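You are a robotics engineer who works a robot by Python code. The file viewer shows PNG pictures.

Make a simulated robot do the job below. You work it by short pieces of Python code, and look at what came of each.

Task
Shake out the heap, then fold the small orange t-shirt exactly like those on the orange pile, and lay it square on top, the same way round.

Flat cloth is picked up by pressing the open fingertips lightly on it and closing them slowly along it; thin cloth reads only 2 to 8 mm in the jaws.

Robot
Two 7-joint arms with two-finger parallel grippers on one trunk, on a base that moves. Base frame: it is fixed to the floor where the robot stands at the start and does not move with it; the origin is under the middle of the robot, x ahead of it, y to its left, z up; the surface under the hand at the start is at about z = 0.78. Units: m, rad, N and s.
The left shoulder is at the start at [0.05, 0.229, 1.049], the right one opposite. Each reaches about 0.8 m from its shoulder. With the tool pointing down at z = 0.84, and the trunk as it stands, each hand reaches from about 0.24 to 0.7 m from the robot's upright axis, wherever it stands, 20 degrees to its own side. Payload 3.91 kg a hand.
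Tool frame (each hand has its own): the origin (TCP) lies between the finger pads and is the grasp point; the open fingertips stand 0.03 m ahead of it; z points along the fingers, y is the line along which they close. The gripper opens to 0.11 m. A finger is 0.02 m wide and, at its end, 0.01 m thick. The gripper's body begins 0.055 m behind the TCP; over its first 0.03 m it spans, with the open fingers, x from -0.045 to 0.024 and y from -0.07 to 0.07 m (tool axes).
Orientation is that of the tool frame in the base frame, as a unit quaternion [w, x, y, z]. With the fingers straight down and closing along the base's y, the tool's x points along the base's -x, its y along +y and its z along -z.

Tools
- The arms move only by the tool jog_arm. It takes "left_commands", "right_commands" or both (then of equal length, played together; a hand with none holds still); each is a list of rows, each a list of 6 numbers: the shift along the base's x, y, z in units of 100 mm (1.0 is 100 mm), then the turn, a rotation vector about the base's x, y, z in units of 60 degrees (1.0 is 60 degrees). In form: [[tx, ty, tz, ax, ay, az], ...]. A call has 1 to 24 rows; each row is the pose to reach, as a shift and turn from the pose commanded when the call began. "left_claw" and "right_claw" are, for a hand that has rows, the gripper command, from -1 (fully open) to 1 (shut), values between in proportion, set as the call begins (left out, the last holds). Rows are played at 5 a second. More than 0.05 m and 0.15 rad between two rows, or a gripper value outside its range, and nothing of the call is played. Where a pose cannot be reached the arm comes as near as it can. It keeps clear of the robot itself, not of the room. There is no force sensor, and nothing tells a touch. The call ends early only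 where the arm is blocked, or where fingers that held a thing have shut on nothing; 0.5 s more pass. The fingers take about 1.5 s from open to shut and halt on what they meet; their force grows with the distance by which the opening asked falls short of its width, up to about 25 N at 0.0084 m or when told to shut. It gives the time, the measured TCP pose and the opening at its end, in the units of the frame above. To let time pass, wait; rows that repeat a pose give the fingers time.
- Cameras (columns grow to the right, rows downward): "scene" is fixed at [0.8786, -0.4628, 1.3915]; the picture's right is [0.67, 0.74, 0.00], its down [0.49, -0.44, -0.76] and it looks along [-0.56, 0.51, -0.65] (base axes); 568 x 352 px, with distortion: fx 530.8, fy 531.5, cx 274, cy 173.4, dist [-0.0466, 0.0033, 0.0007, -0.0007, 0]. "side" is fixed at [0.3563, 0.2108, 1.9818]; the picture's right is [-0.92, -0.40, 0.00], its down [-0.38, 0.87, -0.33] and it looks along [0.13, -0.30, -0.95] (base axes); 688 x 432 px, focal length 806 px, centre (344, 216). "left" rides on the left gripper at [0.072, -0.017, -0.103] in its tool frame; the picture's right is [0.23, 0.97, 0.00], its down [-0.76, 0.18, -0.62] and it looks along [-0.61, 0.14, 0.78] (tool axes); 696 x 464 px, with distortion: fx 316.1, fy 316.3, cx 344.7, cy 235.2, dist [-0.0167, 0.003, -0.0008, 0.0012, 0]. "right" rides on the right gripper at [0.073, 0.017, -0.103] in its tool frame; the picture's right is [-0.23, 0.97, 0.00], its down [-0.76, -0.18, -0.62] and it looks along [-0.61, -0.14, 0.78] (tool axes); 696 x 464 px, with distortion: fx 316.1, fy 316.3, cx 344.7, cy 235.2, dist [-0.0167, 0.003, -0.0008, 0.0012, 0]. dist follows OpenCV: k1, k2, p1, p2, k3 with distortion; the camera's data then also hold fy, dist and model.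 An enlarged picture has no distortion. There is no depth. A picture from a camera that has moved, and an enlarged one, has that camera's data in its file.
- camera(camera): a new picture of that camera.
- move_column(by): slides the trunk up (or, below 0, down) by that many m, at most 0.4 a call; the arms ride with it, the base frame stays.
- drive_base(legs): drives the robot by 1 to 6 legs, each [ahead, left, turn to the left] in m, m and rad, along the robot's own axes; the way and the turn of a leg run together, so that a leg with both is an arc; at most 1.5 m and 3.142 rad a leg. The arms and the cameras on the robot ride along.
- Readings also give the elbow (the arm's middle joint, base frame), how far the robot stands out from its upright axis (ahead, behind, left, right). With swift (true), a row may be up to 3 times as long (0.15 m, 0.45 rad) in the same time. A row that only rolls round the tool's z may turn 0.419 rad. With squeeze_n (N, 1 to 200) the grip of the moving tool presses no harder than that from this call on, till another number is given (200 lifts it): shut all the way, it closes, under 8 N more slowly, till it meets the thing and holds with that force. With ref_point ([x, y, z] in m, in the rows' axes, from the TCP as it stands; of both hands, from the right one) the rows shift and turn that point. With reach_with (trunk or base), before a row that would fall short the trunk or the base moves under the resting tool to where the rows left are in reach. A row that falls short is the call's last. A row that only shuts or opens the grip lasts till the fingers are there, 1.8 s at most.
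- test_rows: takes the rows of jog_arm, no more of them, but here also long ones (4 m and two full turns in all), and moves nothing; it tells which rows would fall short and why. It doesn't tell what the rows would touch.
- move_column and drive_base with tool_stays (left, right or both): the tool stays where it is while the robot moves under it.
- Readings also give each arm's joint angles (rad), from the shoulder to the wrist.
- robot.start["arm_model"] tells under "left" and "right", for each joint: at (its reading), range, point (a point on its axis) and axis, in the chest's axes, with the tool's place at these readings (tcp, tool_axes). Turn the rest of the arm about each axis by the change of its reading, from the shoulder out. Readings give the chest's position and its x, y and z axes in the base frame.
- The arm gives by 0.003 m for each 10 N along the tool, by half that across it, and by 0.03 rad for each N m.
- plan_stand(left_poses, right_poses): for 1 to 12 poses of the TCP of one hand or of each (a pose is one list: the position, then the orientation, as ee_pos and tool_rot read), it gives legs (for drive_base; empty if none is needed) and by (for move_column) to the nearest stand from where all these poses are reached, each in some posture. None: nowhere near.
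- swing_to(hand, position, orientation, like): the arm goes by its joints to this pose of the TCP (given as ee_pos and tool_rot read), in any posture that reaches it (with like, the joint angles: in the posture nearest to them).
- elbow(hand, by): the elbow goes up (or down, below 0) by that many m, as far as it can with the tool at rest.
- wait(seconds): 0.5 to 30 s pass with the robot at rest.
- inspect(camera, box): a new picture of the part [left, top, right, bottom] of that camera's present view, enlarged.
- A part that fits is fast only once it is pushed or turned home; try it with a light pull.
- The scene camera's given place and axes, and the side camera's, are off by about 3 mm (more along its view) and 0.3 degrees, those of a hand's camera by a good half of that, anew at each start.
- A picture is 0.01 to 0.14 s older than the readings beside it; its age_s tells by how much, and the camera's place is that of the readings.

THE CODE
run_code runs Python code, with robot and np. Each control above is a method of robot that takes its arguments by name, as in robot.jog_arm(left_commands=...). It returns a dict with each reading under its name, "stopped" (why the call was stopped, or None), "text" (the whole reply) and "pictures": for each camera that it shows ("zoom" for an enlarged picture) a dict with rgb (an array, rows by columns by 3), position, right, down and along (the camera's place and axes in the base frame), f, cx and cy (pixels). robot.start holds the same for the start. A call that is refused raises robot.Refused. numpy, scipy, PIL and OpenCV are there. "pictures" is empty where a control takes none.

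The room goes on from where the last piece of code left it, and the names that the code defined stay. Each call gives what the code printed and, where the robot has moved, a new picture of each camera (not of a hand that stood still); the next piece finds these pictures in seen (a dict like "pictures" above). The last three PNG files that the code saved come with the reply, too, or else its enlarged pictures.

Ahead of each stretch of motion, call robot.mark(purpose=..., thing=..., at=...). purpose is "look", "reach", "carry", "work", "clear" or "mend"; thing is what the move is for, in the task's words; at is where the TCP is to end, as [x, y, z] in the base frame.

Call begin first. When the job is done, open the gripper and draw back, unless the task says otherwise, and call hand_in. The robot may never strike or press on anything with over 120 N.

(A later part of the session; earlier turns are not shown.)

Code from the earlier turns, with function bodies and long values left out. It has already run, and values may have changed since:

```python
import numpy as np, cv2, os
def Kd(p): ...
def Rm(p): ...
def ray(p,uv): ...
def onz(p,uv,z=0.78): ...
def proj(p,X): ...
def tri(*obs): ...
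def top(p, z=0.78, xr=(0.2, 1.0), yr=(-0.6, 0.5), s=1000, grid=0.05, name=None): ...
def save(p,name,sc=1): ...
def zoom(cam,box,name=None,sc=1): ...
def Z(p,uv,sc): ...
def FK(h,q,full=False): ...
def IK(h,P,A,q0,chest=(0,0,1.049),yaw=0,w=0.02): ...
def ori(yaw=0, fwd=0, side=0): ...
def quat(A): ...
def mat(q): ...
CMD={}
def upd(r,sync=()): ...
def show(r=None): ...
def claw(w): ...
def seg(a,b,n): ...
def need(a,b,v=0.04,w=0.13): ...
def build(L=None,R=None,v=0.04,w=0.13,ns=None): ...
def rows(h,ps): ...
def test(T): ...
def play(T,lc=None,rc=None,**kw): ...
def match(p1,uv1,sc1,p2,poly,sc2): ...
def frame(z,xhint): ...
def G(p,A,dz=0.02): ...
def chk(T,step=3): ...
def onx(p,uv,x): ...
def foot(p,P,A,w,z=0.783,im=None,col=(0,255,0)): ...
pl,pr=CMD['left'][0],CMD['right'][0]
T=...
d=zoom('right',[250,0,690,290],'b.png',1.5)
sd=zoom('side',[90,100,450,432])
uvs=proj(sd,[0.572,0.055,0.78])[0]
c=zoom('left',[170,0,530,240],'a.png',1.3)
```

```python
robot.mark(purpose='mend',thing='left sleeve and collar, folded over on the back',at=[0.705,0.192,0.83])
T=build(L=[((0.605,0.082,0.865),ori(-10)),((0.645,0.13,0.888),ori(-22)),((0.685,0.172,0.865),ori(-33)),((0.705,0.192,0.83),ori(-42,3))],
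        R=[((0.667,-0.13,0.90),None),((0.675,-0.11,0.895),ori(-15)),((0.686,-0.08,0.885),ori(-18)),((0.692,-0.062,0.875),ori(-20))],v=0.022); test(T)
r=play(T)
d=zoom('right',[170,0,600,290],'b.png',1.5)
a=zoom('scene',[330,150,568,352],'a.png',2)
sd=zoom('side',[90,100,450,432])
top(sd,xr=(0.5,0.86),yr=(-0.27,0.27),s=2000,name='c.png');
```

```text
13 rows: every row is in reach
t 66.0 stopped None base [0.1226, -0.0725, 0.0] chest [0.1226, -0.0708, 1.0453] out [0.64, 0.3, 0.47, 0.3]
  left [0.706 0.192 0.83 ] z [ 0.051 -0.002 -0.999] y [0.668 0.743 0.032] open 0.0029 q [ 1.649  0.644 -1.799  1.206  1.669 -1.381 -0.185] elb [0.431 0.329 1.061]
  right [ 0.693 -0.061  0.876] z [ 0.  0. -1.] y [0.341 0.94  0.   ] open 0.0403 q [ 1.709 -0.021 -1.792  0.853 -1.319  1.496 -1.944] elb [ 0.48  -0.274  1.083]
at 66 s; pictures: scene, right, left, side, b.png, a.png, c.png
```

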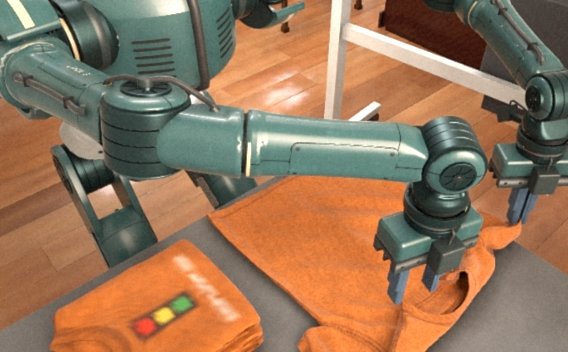

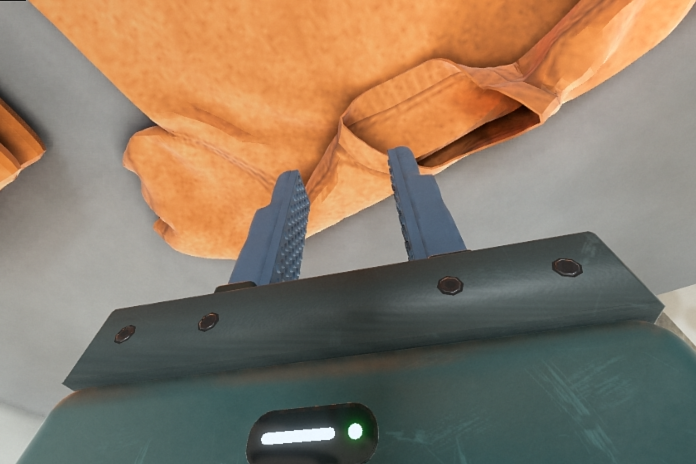

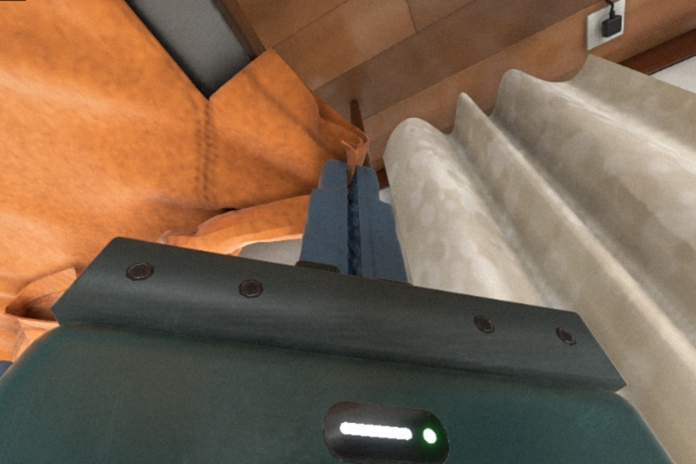

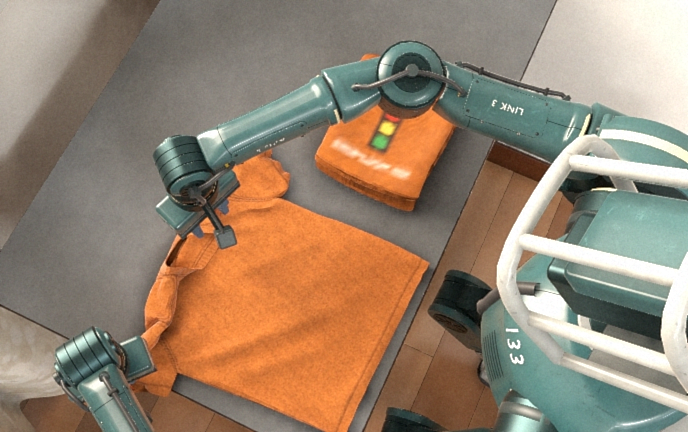

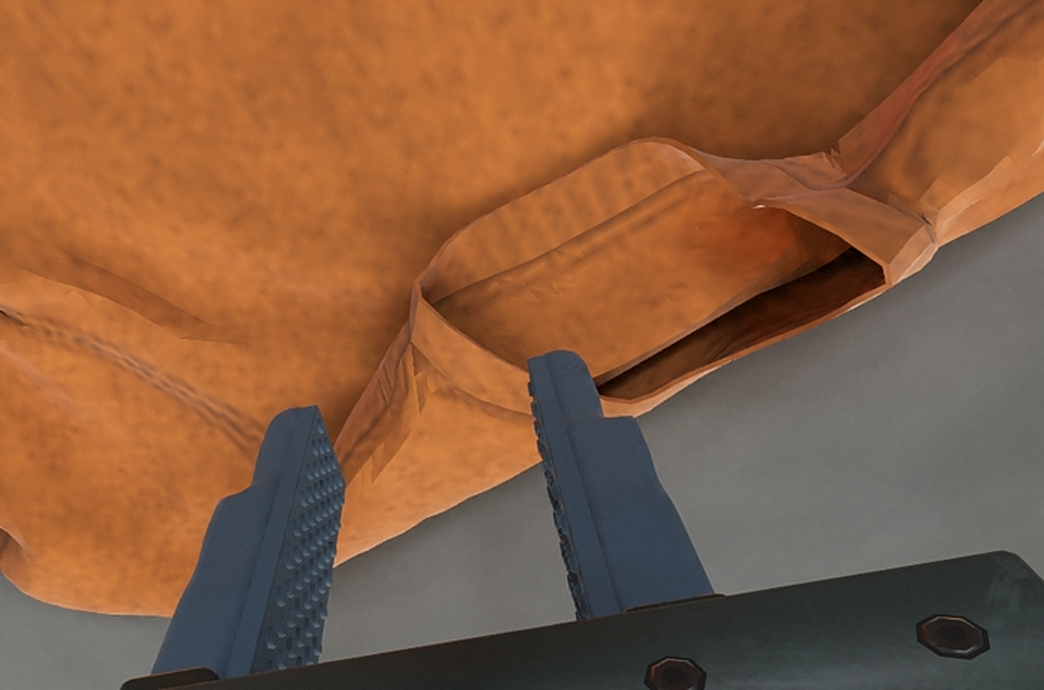

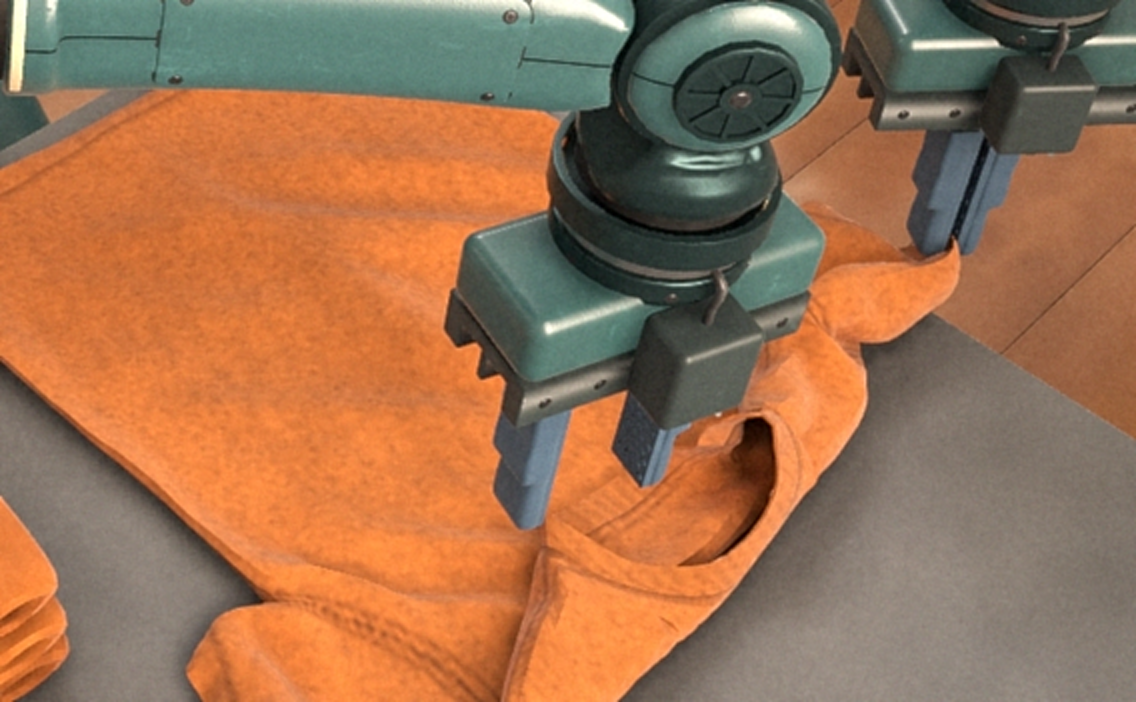

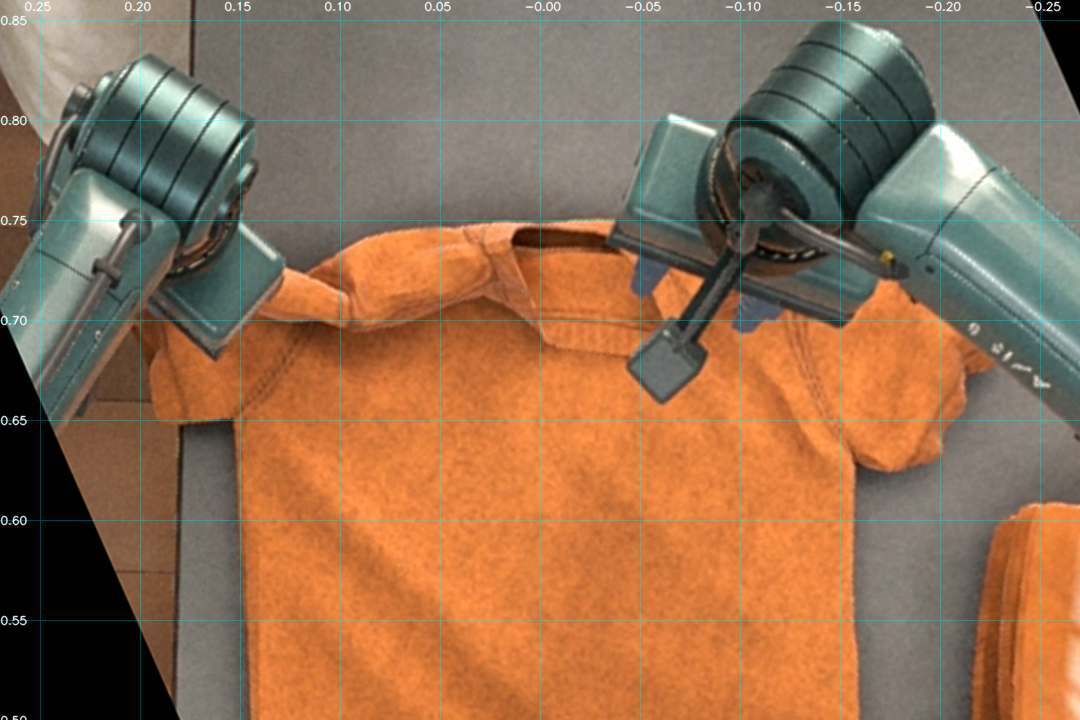

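```python
tip=tri(Z(d,(418,290),1.5),Z(a,(548,517),2)); print(tip)
print('L tip',tri(Z(d,(757,207),1.5),Z(a,(700,432),2)))
AC=ori(-20,4,4)
PC=np.array([0.691,-0.061,0.827])
save(foot(d,PC,AC,0.04,z=None),'a.png',1.5)
```

```text
(array([ 0.679, -0.054,  0.802]), [0.001324562507132975, 0.0013245625071330739])
L tip (array([0.699, 0.015, 0.814]), [0.0006818328991715977, 0.0006818328991714662])
at 66 s; pictures: a.png
```

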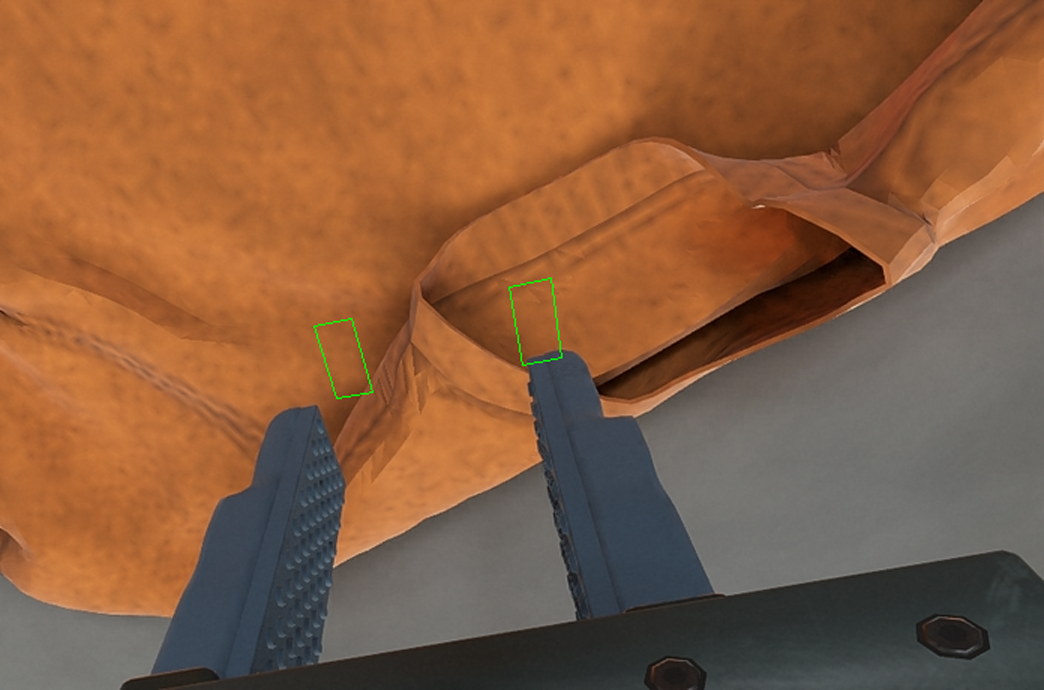

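```python
def F(p,A): return G(p,A,0.03)
robot.mark(purpose='mend',thing='collar, folded over on the back',at=[0.765,-0.066,0.835])
PC=np.array([0.689,-0.060,0.823])
r=play(build(L=[((0.697,0.186,0.83),None),((0.692,0.182,0.828),None)],R=[(PC+[0,0,0.015],ori(-20,2,0)),(PC,None)],v=[0.04,0.015]))
r=play(build(R=[CMD['right']]),rc=1)
d=zoom('right',[170,0,600,290],'b.png',1.5)
T=build(R=[F((0.705,-0.06,0.82),ori(-18,6,3)),F((0.74,-0.06,0.832),ori(-12,14,8)),F((0.775,-0.06,0.808),ori(-5,22,12))],v=0.018); test(T); chk(T,20)
```

```text
t 67.4 stopped None base [0.1226, -0.0725, 0.0] chest [0.1226, -0.0708, 1.0453] out [0.62, 0.3, 0.47, 0.3]
  left [0.693 0.182 0.829] z [ 0.051 -0.    -0.999] y [0.666 0.745 0.034] open 0.0029 q [ 1.653  0.667 -1.799  1.29   1.655 -1.375 -0.12 ] elb [0.427 0.335 1.062]
  right [ 0.69  -0.06   0.823] z [ 0.035 -0.    -0.999] y [0.342 0.939 0.012] open 0.0403 q [ 1.634  0.    -1.834  0.922 -1.386  1.379 -1.89 ] elb [ 0.483 -0.28   1.06 ]
t 72.6 stopped None base [0.1226, -0.0725, 0.0] chest [0.1226, -0.0708, 1.0453] out [0.62, 0.3, 0.47, 0.3]
  left [0.693 0.182 0.829] z [ 0.051 -0.    -0.999] y [0.666 0.745 0.034] open 0.0029 q [ 1.653  0.667 -1.799  1.288  1.655 -1.375 -0.12 ] elb [0.427 0.335 1.062]
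  right [ 0.69  -0.06   0.823] z [ 0.035 -0.    -0.999] y [0.342 0.939 0.012] open 0.0029 q [ 1.634  0.    -1.834  0.922 -1.386  1.379 -1.89 ] elb [ 0.483 -0.28   1.06 ]
7 rows: every row is in reach
r 0 [ 0.695 -0.061  0.836] [ 1.656  0.019 -1.822  0.947 -1.394  1.357 -1.902] 0.0 0.0 elb [ 0.482 -0.286  1.067]
r 6 [ 0.764 -0.066  0.835] [ 1.619  0.108 -1.818  0.978 -1.568  0.991 -2.14 ] 0.0 0.0 elb [ 0.483 -0.314  1.055]
at 73 s; pictures: scene, right, left, side, b.png
```

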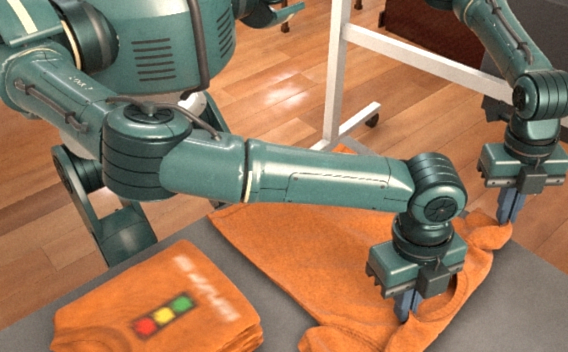

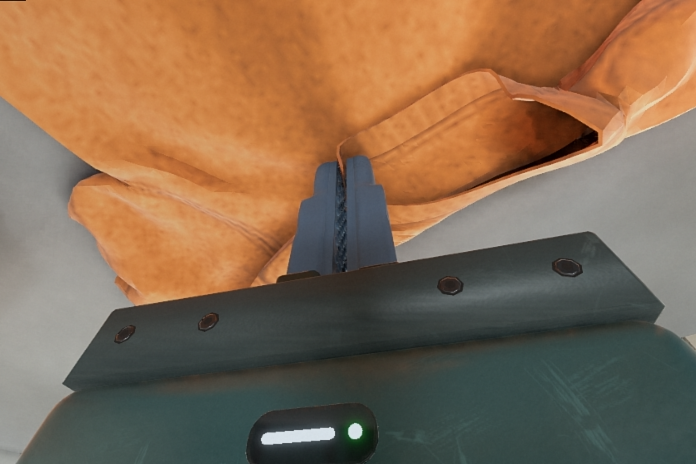

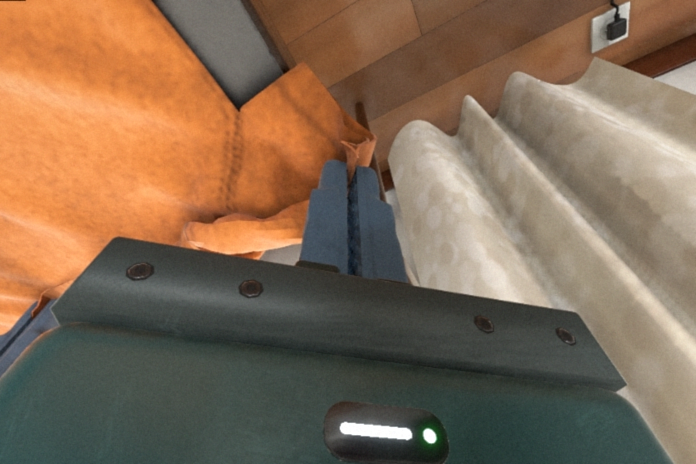

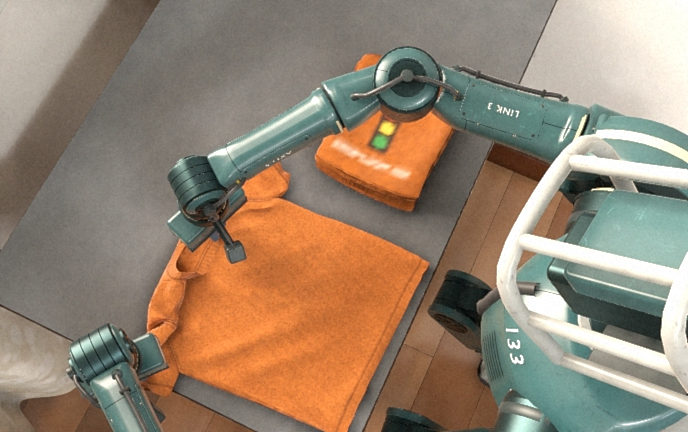

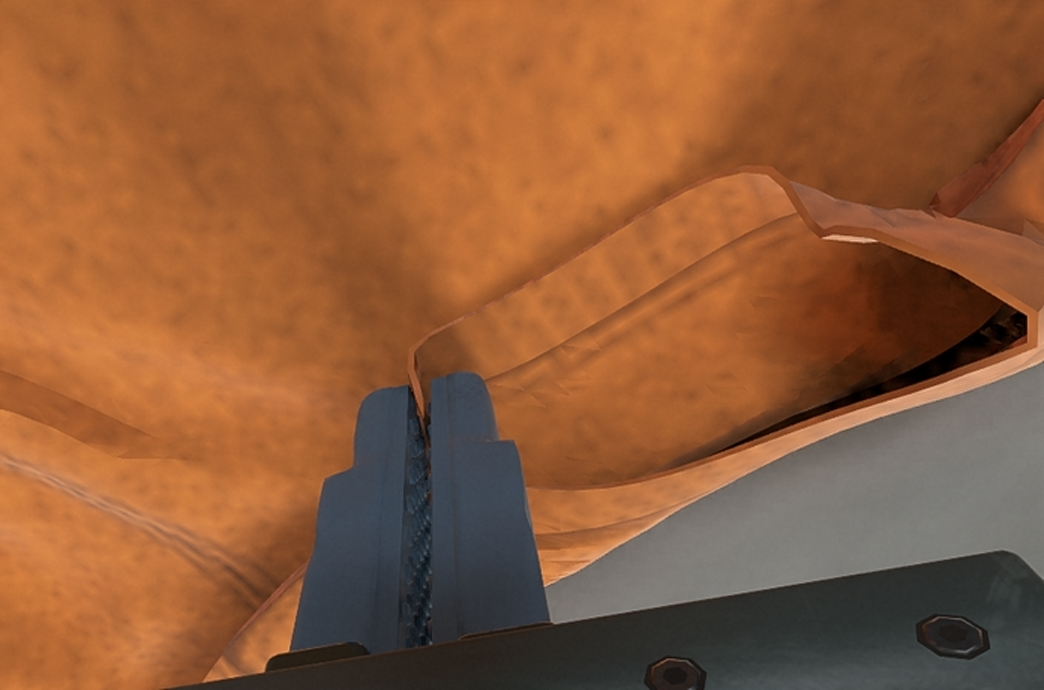

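```python
r=play(T)
d=zoom('right',[170,0,696,290],'b.png',1.5)
a=zoom('scene',[330,150,568,352],'a.png',2)
sd=zoom('side',[90,100,450,432])
top(sd,xr=(0.5,0.86),yr=(-0.27,0.27),s=2000,name='c.png');
```

```text
t 74.5 stopped None base [0.1226, -0.0725, 0.0] chest [0.1226, -0.0706, 1.0489] out [0.66, 0.3, 0.47, 0.31]
  left [0.693 0.182 0.828] z [ 0.051 -0.    -0.999] y [0.666 0.745 0.034] open 0.0029 q [ 1.646  0.665 -1.801  1.286  1.651 -1.368 -0.12 ] elb [0.428 0.335 1.064]
  right [ 0.764 -0.066  0.835] z [ 0.374  0.203 -0.905] y [0.04  0.971 0.234] open 0.0026 q [ 1.618  0.108 -1.833  0.981 -1.564  0.979 -2.138] elb [ 0.483 -0.314  1.059]
at 75 s; pictures: scene, right, side, b.png, a.png, c.png
```

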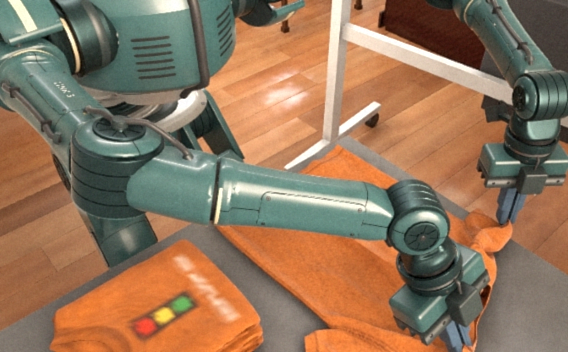

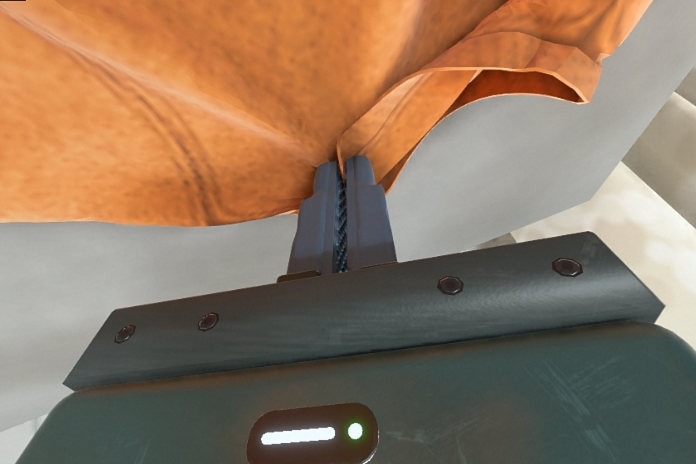

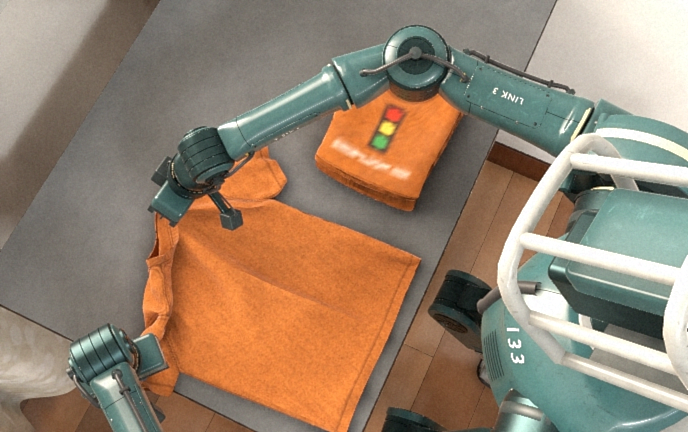

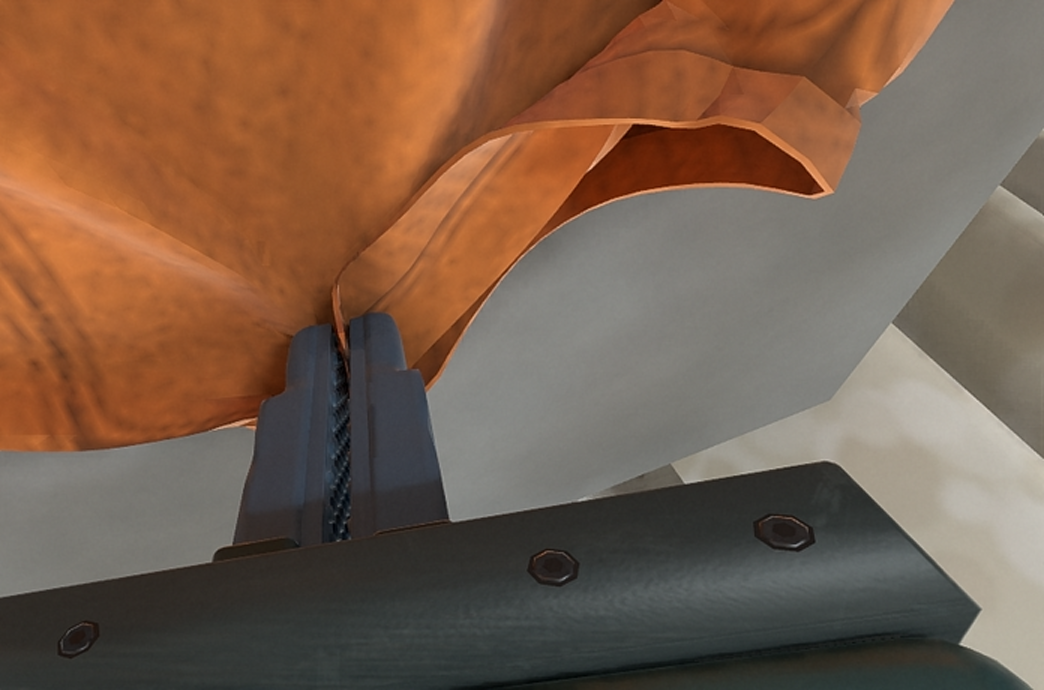

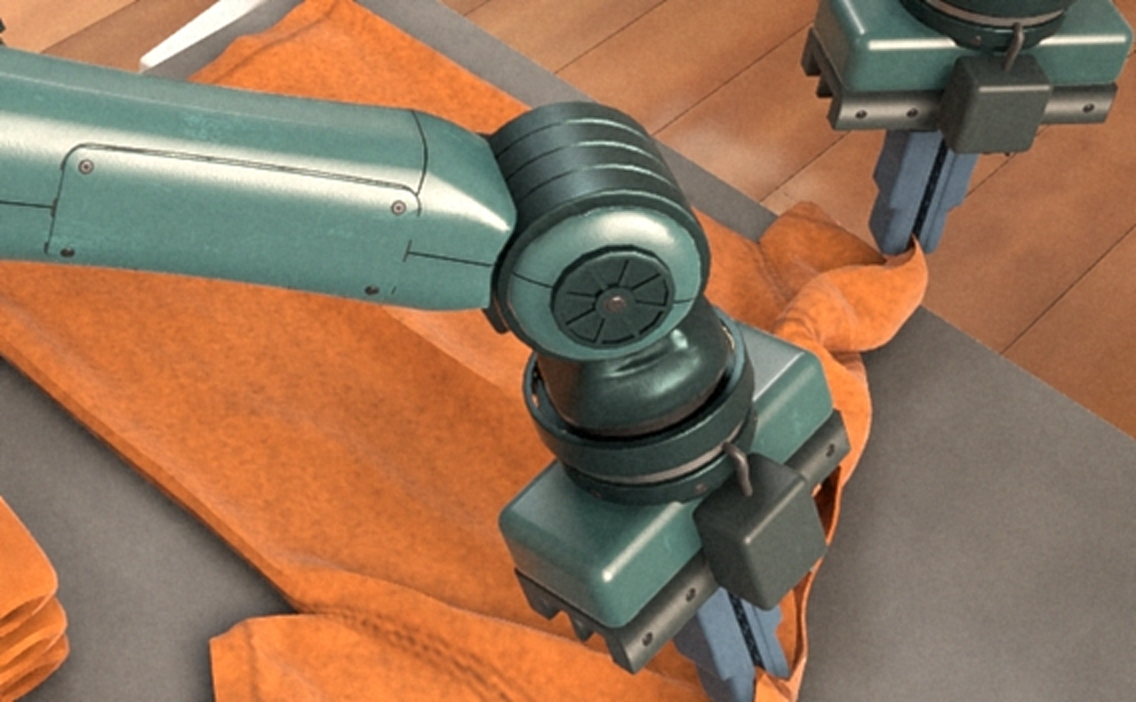

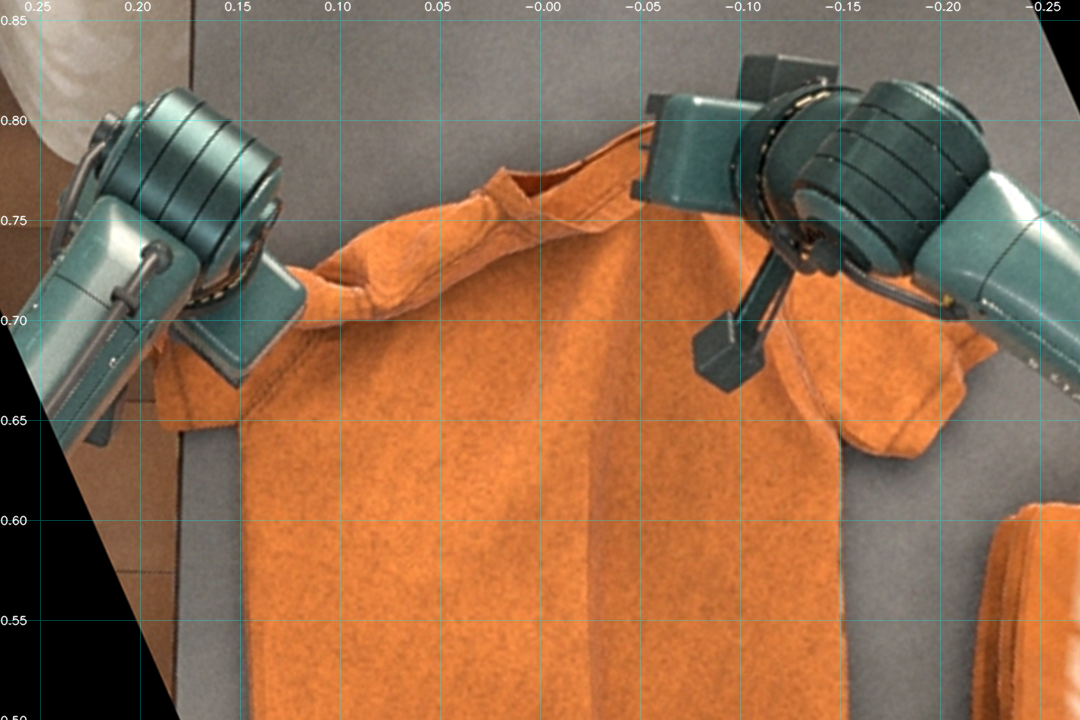

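```python
robot.mark(purpose='mend',thing='left shoulder, folded over on the back',at=[0.715,0.08,0.88])
pl,pr=CMD['left'][0],CMD['right'][0]
r=play(build(L=[(pl,None)],R=[(pr,None)]),lc=claw(0.04),rc=claw(0.04))
T=build(L=[(pl+[0,0.003,0.045],ori(-45,3)),((0.715,0.09,0.885),ori(-60,5))],R=[(pr+[0.005,-0.005,0.04],None),((0.69,-0.205,0.89),ori(0,5,0))],v=[0.022,0.035]); test(T)
r=play(T)
c=zoom('left',[100,0,560,290],'b.png',1.5)
a=zoom('scene',[330,150,568,352],'a.png',2)
sd=zoom('side',[90,100,450,432])
top(sd,xr=(0.34,0.86),yr=(-0.27,0.27),s=1800,name='c.png');
```

```text
t 76.3 stopped None base [0.1226, -0.0725, 0.0] chest [0.1227, -0.0707, 1.0489] out [0.66, 0.3, 0.47, 0.31]
  left [0.693 0.182 0.828] z [ 0.051 -0.    -0.999] y [0.666 0.745 0.034] open 0.0398 q [ 1.646  0.665 -1.801  1.286  1.651 -1.368 -0.12 ] elb [0.428 0.335 1.063]
  right [ 0.764 -0.066  0.836] z [ 0.374  0.203 -0.905] y [0.04  0.971 0.234] open 0.0396 q [ 1.62   0.108 -1.833  0.981 -1.564  0.979 -2.135] elb [ 0.483 -0.314  1.059]
8 rows: every row is in reach
t 78.5 stopped None base [0.1226, -0.0725, 0.0] chest [0.1229, -0.0706, 1.048] out [0.65, 0.3, 0.41, 0.41]
  left [0.715 0.09  0.885] z [ 0.086 -0.003 -0.996] y [0.863 0.499 0.073] open 0.0398 q [ 1.714  0.433 -1.74   1.162  1.679 -1.457 -0.33 ] elb [0.459 0.271 1.086]
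  right [ 0.69  -0.206  0.891] z [ 0.09   0.002 -0.996] y [-0.     1.     0.002] open 0.0396 q [ 1.803  0.436 -1.85   1.304 -1.386  1.395 -2.306] elb [ 0.456 -0.413  1.109]
at 78 s; pictures: scene, right, left, side, b.png, a.png, c.png
```

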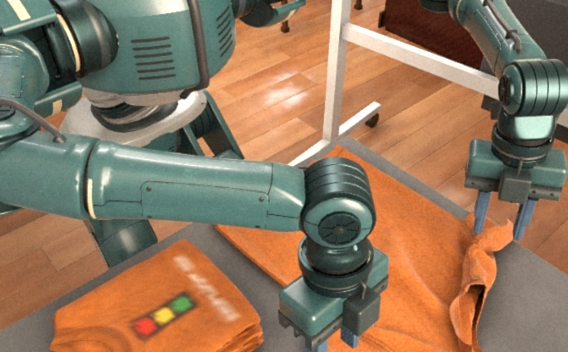

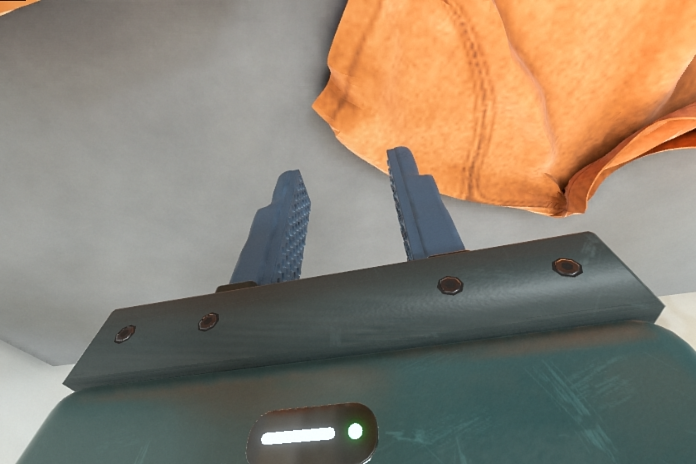

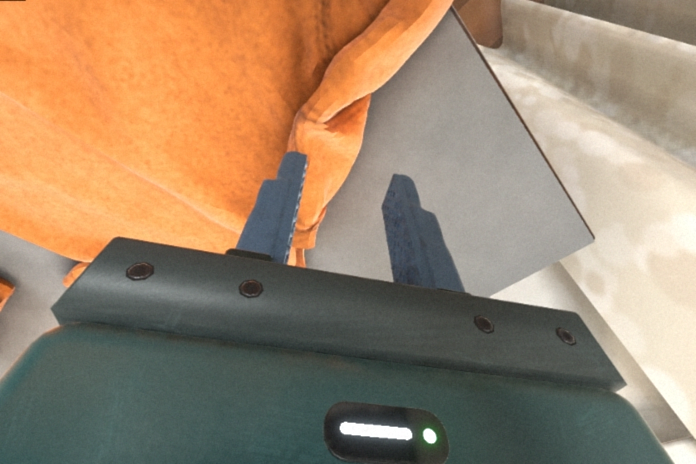

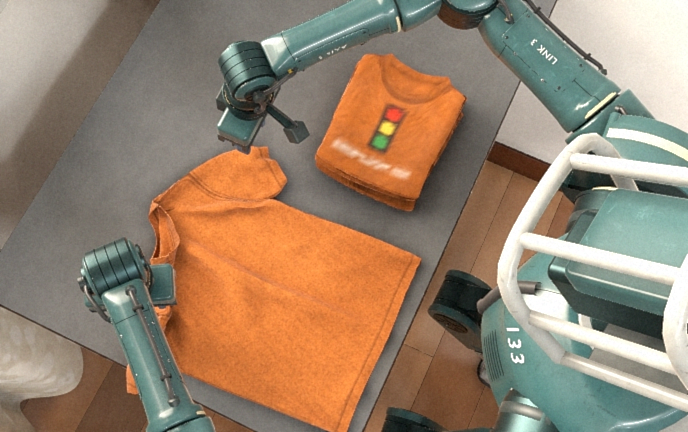

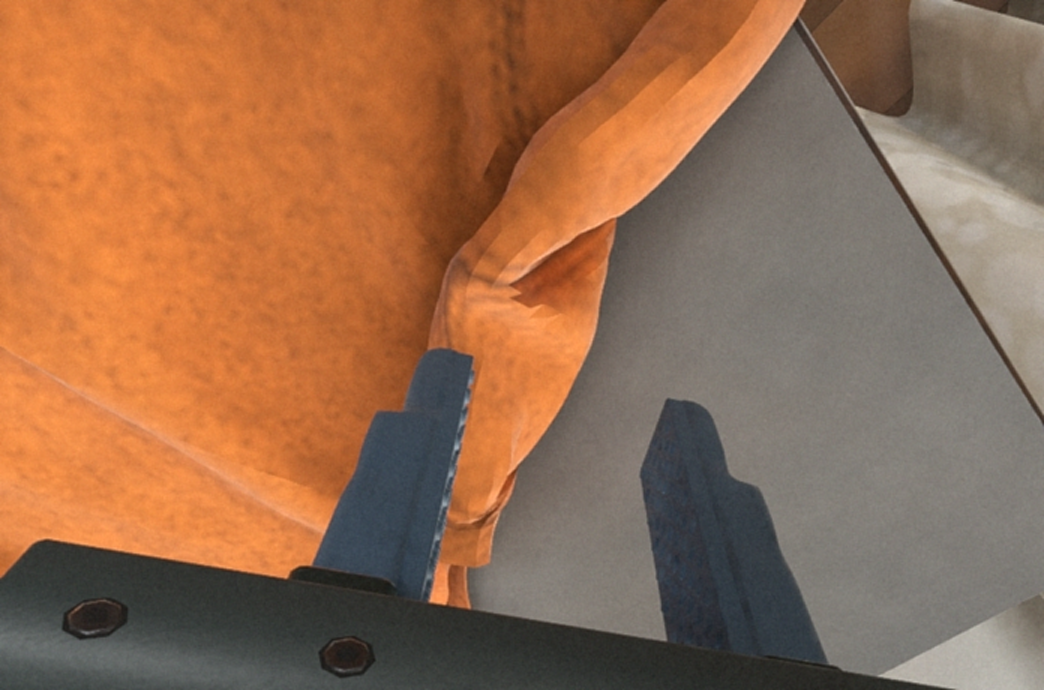

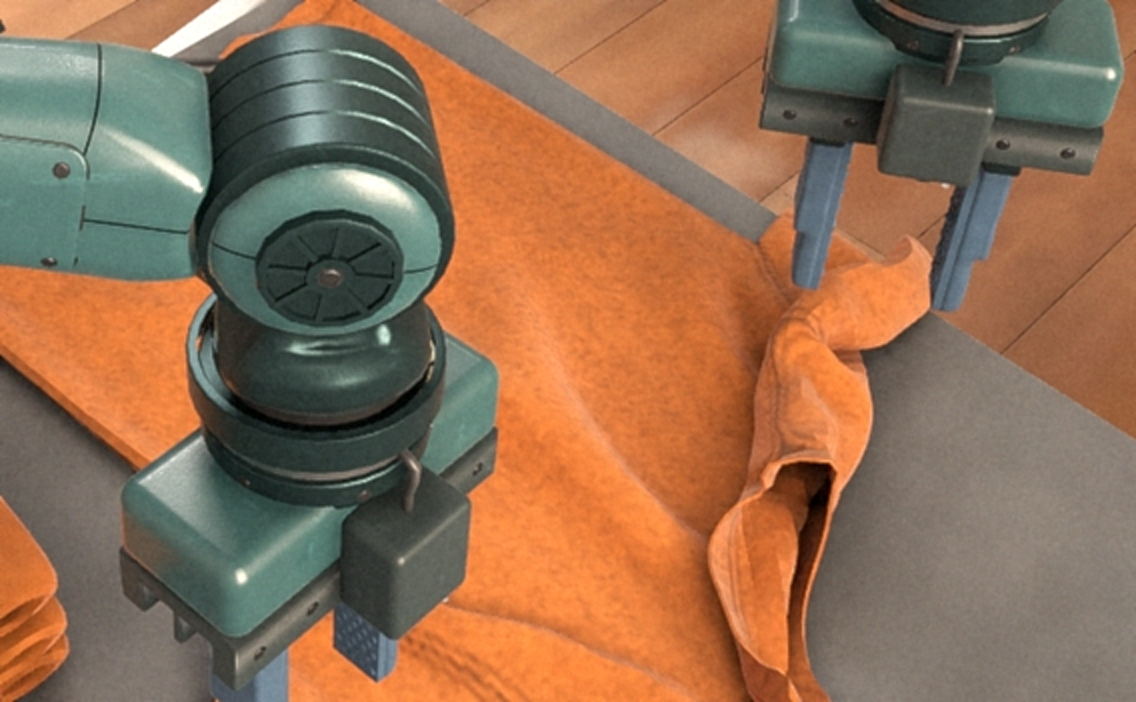

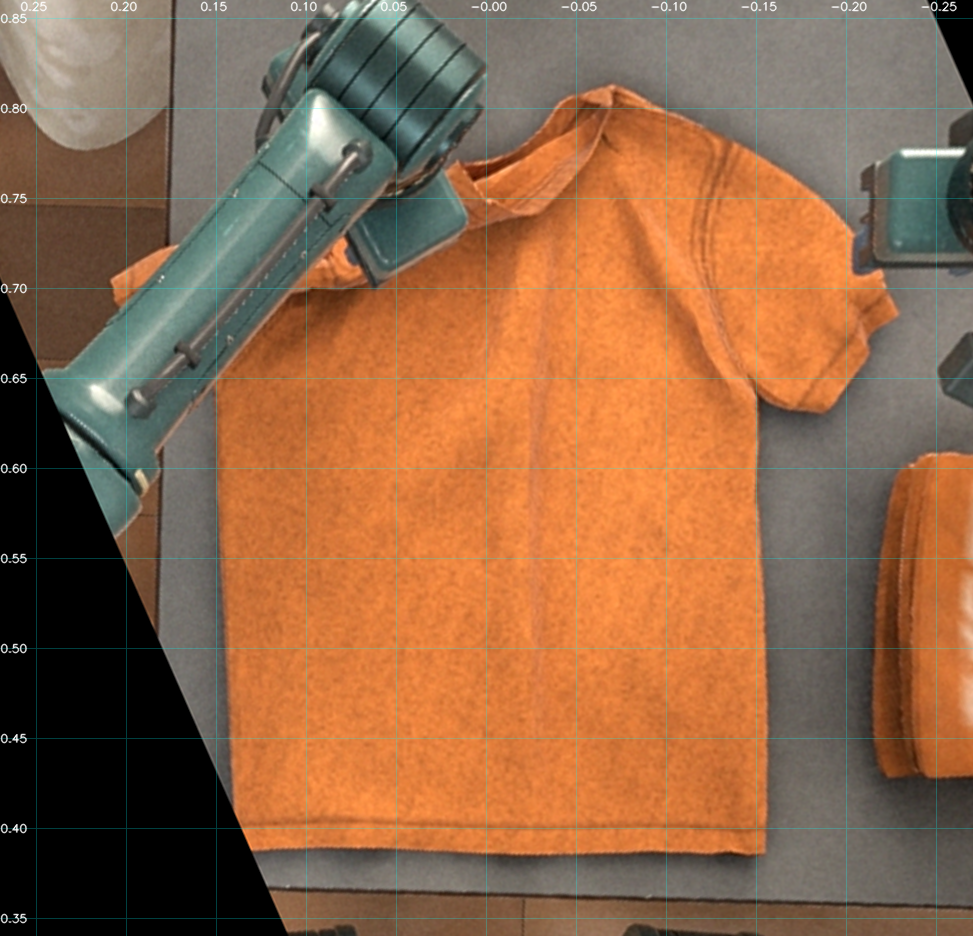

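```python
print('armhole top',tri(Z(c,(452,265),1.5),Z(a,(783,320),2)))
print('notch',tri(Z(c,(612,222),1.5),Z(a,(862,350),2)))
print('collar band front corner',tri(Z(c,(490,565),1.5),Z(a,(835,465),2)))
for uv in[(762,370),(752,420),(752,460),(742,495),(712,545)]: print(uv,onz(a,(uv[0]/2,uv[1]/2),0.805))
for uv in[(435,320),(445,275),(490,215),(535,135),(600,80)]: print(uv,onz(c,(uv[0]/1.5,uv[1]/1.5),0.805))
AS=ori(-68,5); PS=F((0.722,0.063,0.792),AS)[0]
save(foot(c,PS,AS,0.04,z=None),'b.png',1.5); save(foot(a,PS,AS,0.04,z=None),'a.png',2)
```

```text
armhole top (array([0.689, 0.088, 0.818]), [0.001256768223908858, 0.0012567682239091509])
notch (array([0.716, 0.117, 0.799]), [0.00046495577731787795, 0.00046495577731781046])
collar band front corner (array([0.749, 0.027, 0.831]), [0.0005671702272840548, 0.0005671702272839243])
(762, 370) [0.696 0.071 0.805]
(752, 420) [0.708 0.045 0.805]
(752, 460) [0.719 0.027 0.805]
(742, 495) [0.726 0.01  0.805]
(712, 545) [ 0.731 -0.019  0.805]
(435, 320) [0.696 0.069 0.805]
(445, 275) [0.691 0.08  0.805]
(490, 215) [0.69  0.099 0.805]
(535, 135) [0.687 0.119 0.805]
(600, 80) [0.69  0.136 0.805]
at 78 s; pictures: b.png, a.png
```

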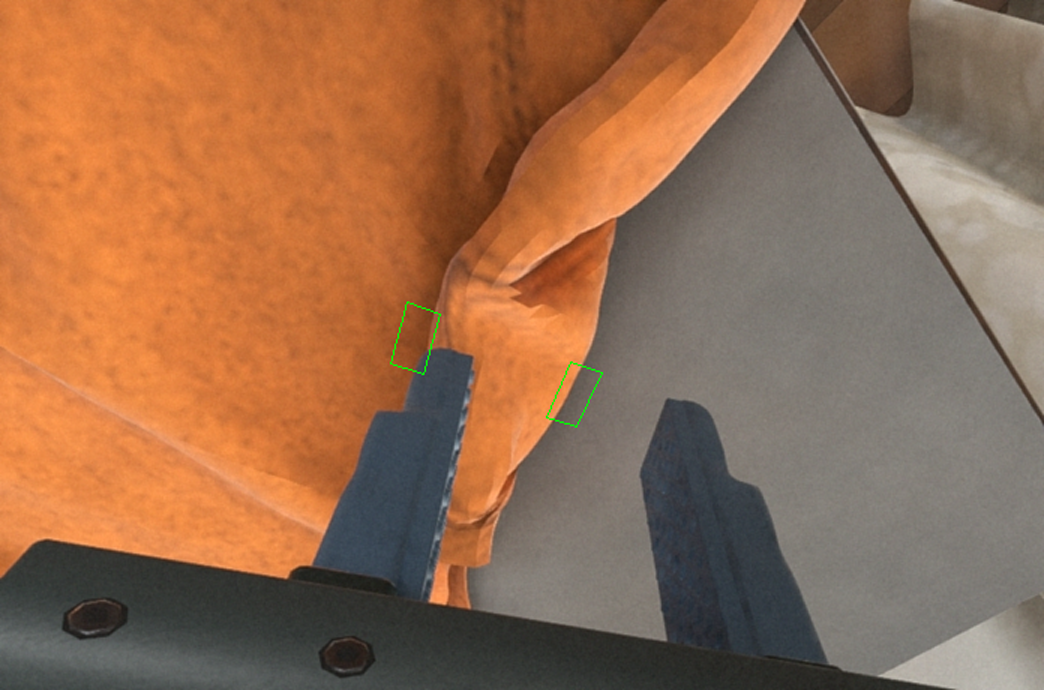

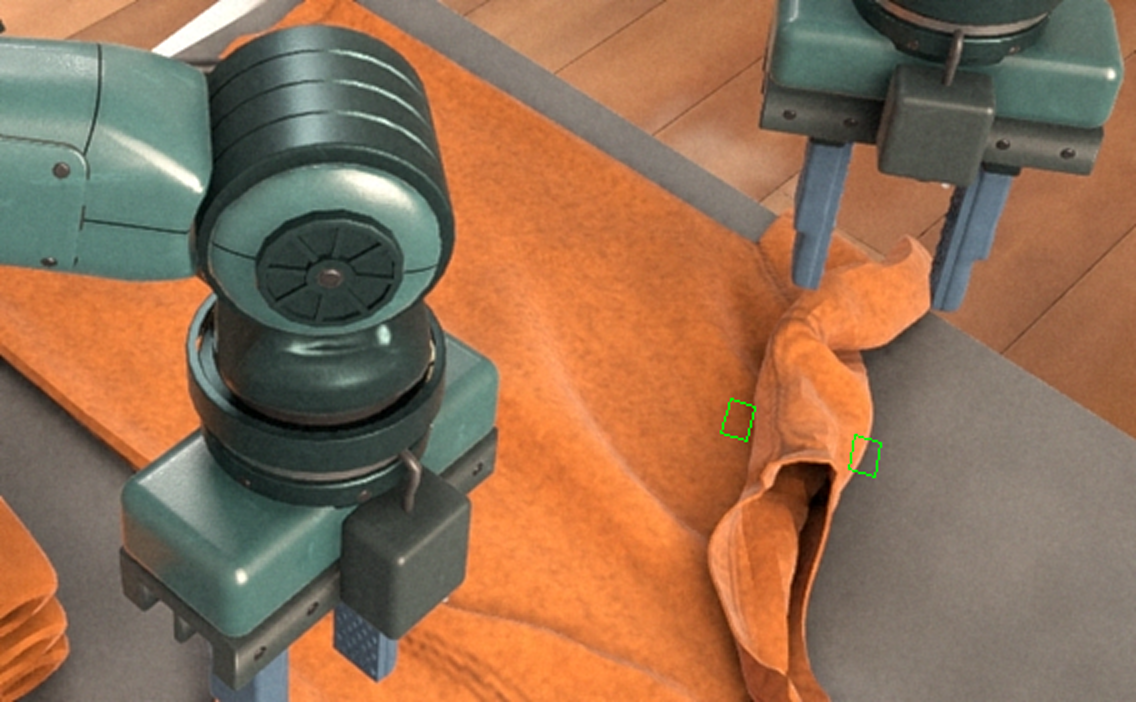

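```python
robot.mark(purpose='mend',thing='left shoulder, folded over on the back',at=[0.76,0.104,0.828])
AS=ori(-66,4)
r=play(build(L=[F((0.701,0.074,0.835),AS),F((0.701,0.074,0.797),AS)],v=[0.03,0.02]))
r=play(build(L=[CMD['left']]),lc=1)
c=zoom('left',[100,0,560,290],'b.png',1.5)
if 0.0015<r['left_opening']<0.007:
    T=build(L=[F((0.72,0.082,0.815),ori(-66,7)),F((0.748,0.096,0.812),ori(-66,11)),F((0.766,0.105,0.795),ori(-66,13))],v=0.016); test(T)
    r=play(T)
a=zoom('scene',[330,150,568,352],'a.png',2)
sd=zoom('side',[90,100,450,432])
top(sd,xr=(0.34,0.86),yr=(-0.27,0.27),s=1800,name='c.png');
```

```text
t 79.8 stopped None base [0.1226, -0.0725, 0.0] chest [0.1229, -0.0708, 1.048] out [0.64, 0.3, 0.41, 0.41]
  left [0.699 0.074 0.827] z [ 0.071  0.004 -0.997] y [0.912 0.405 0.067] open 0.0398 q [ 1.618  0.429 -1.758  1.232  1.613 -1.379 -0.354] elb [0.462 0.27  1.057]
  right [ 0.69  -0.205  0.89 ] z [ 0.09   0.002 -0.996] y [-0.     1.     0.002] open 0.0396 q [ 1.801  0.433 -1.848  1.3   -1.386  1.396 -2.306] elb [ 0.456 -0.412  1.109]
t 80.8 stopped None base [0.1226, -0.0725, 0.0] chest [0.1229, -0.0708, 1.048] out [0.64, 0.3, 0.41, 0.41]
  left [0.699 0.074 0.827] z [ 0.071  0.004 -0.997] y [0.912 0.405 0.067] open 0.0024 q [ 1.618  0.429 -1.758  1.232  1.613 -1.379 -0.354] elb [0.462 0.27  1.058]
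  right [ 0.69  -0.205  0.89 ] z [ 0.09   0.002 -0.996] y [0.002 1.    0.002] open 0.0396 q [ 1.801  0.433 -1.848  1.3   -1.386  1.396 -2.306] elb [ 0.456 -0.412  1.109]
6 rows: every row is in reach
t 82.7 stopped None base [0.1226, -0.0725, 0.0] chest [0.1229, -0.0707, 1.0469] out [0.69, 0.3, 0.4, 0.41]
  left [0.76  0.105 0.824] z [ 0.227  0.002 -0.974] y [0.89  0.406 0.208] open 0.0026 q [ 1.599  0.405 -1.772  1.044  1.548 -1.239 -0.492] elb [0.465 0.263 1.051]
  right [ 0.69  -0.205  0.89 ] z [ 0.09   0.002 -0.996] y [-0.     1.     0.002] open 0.0396 q [ 1.803  0.433 -1.848  1.3   -1.386  1.398 -2.306] elb [ 0.456 -0.412  1.108]
at 83 s; pictures: scene, left, side, b.png, a.png, c.png
```

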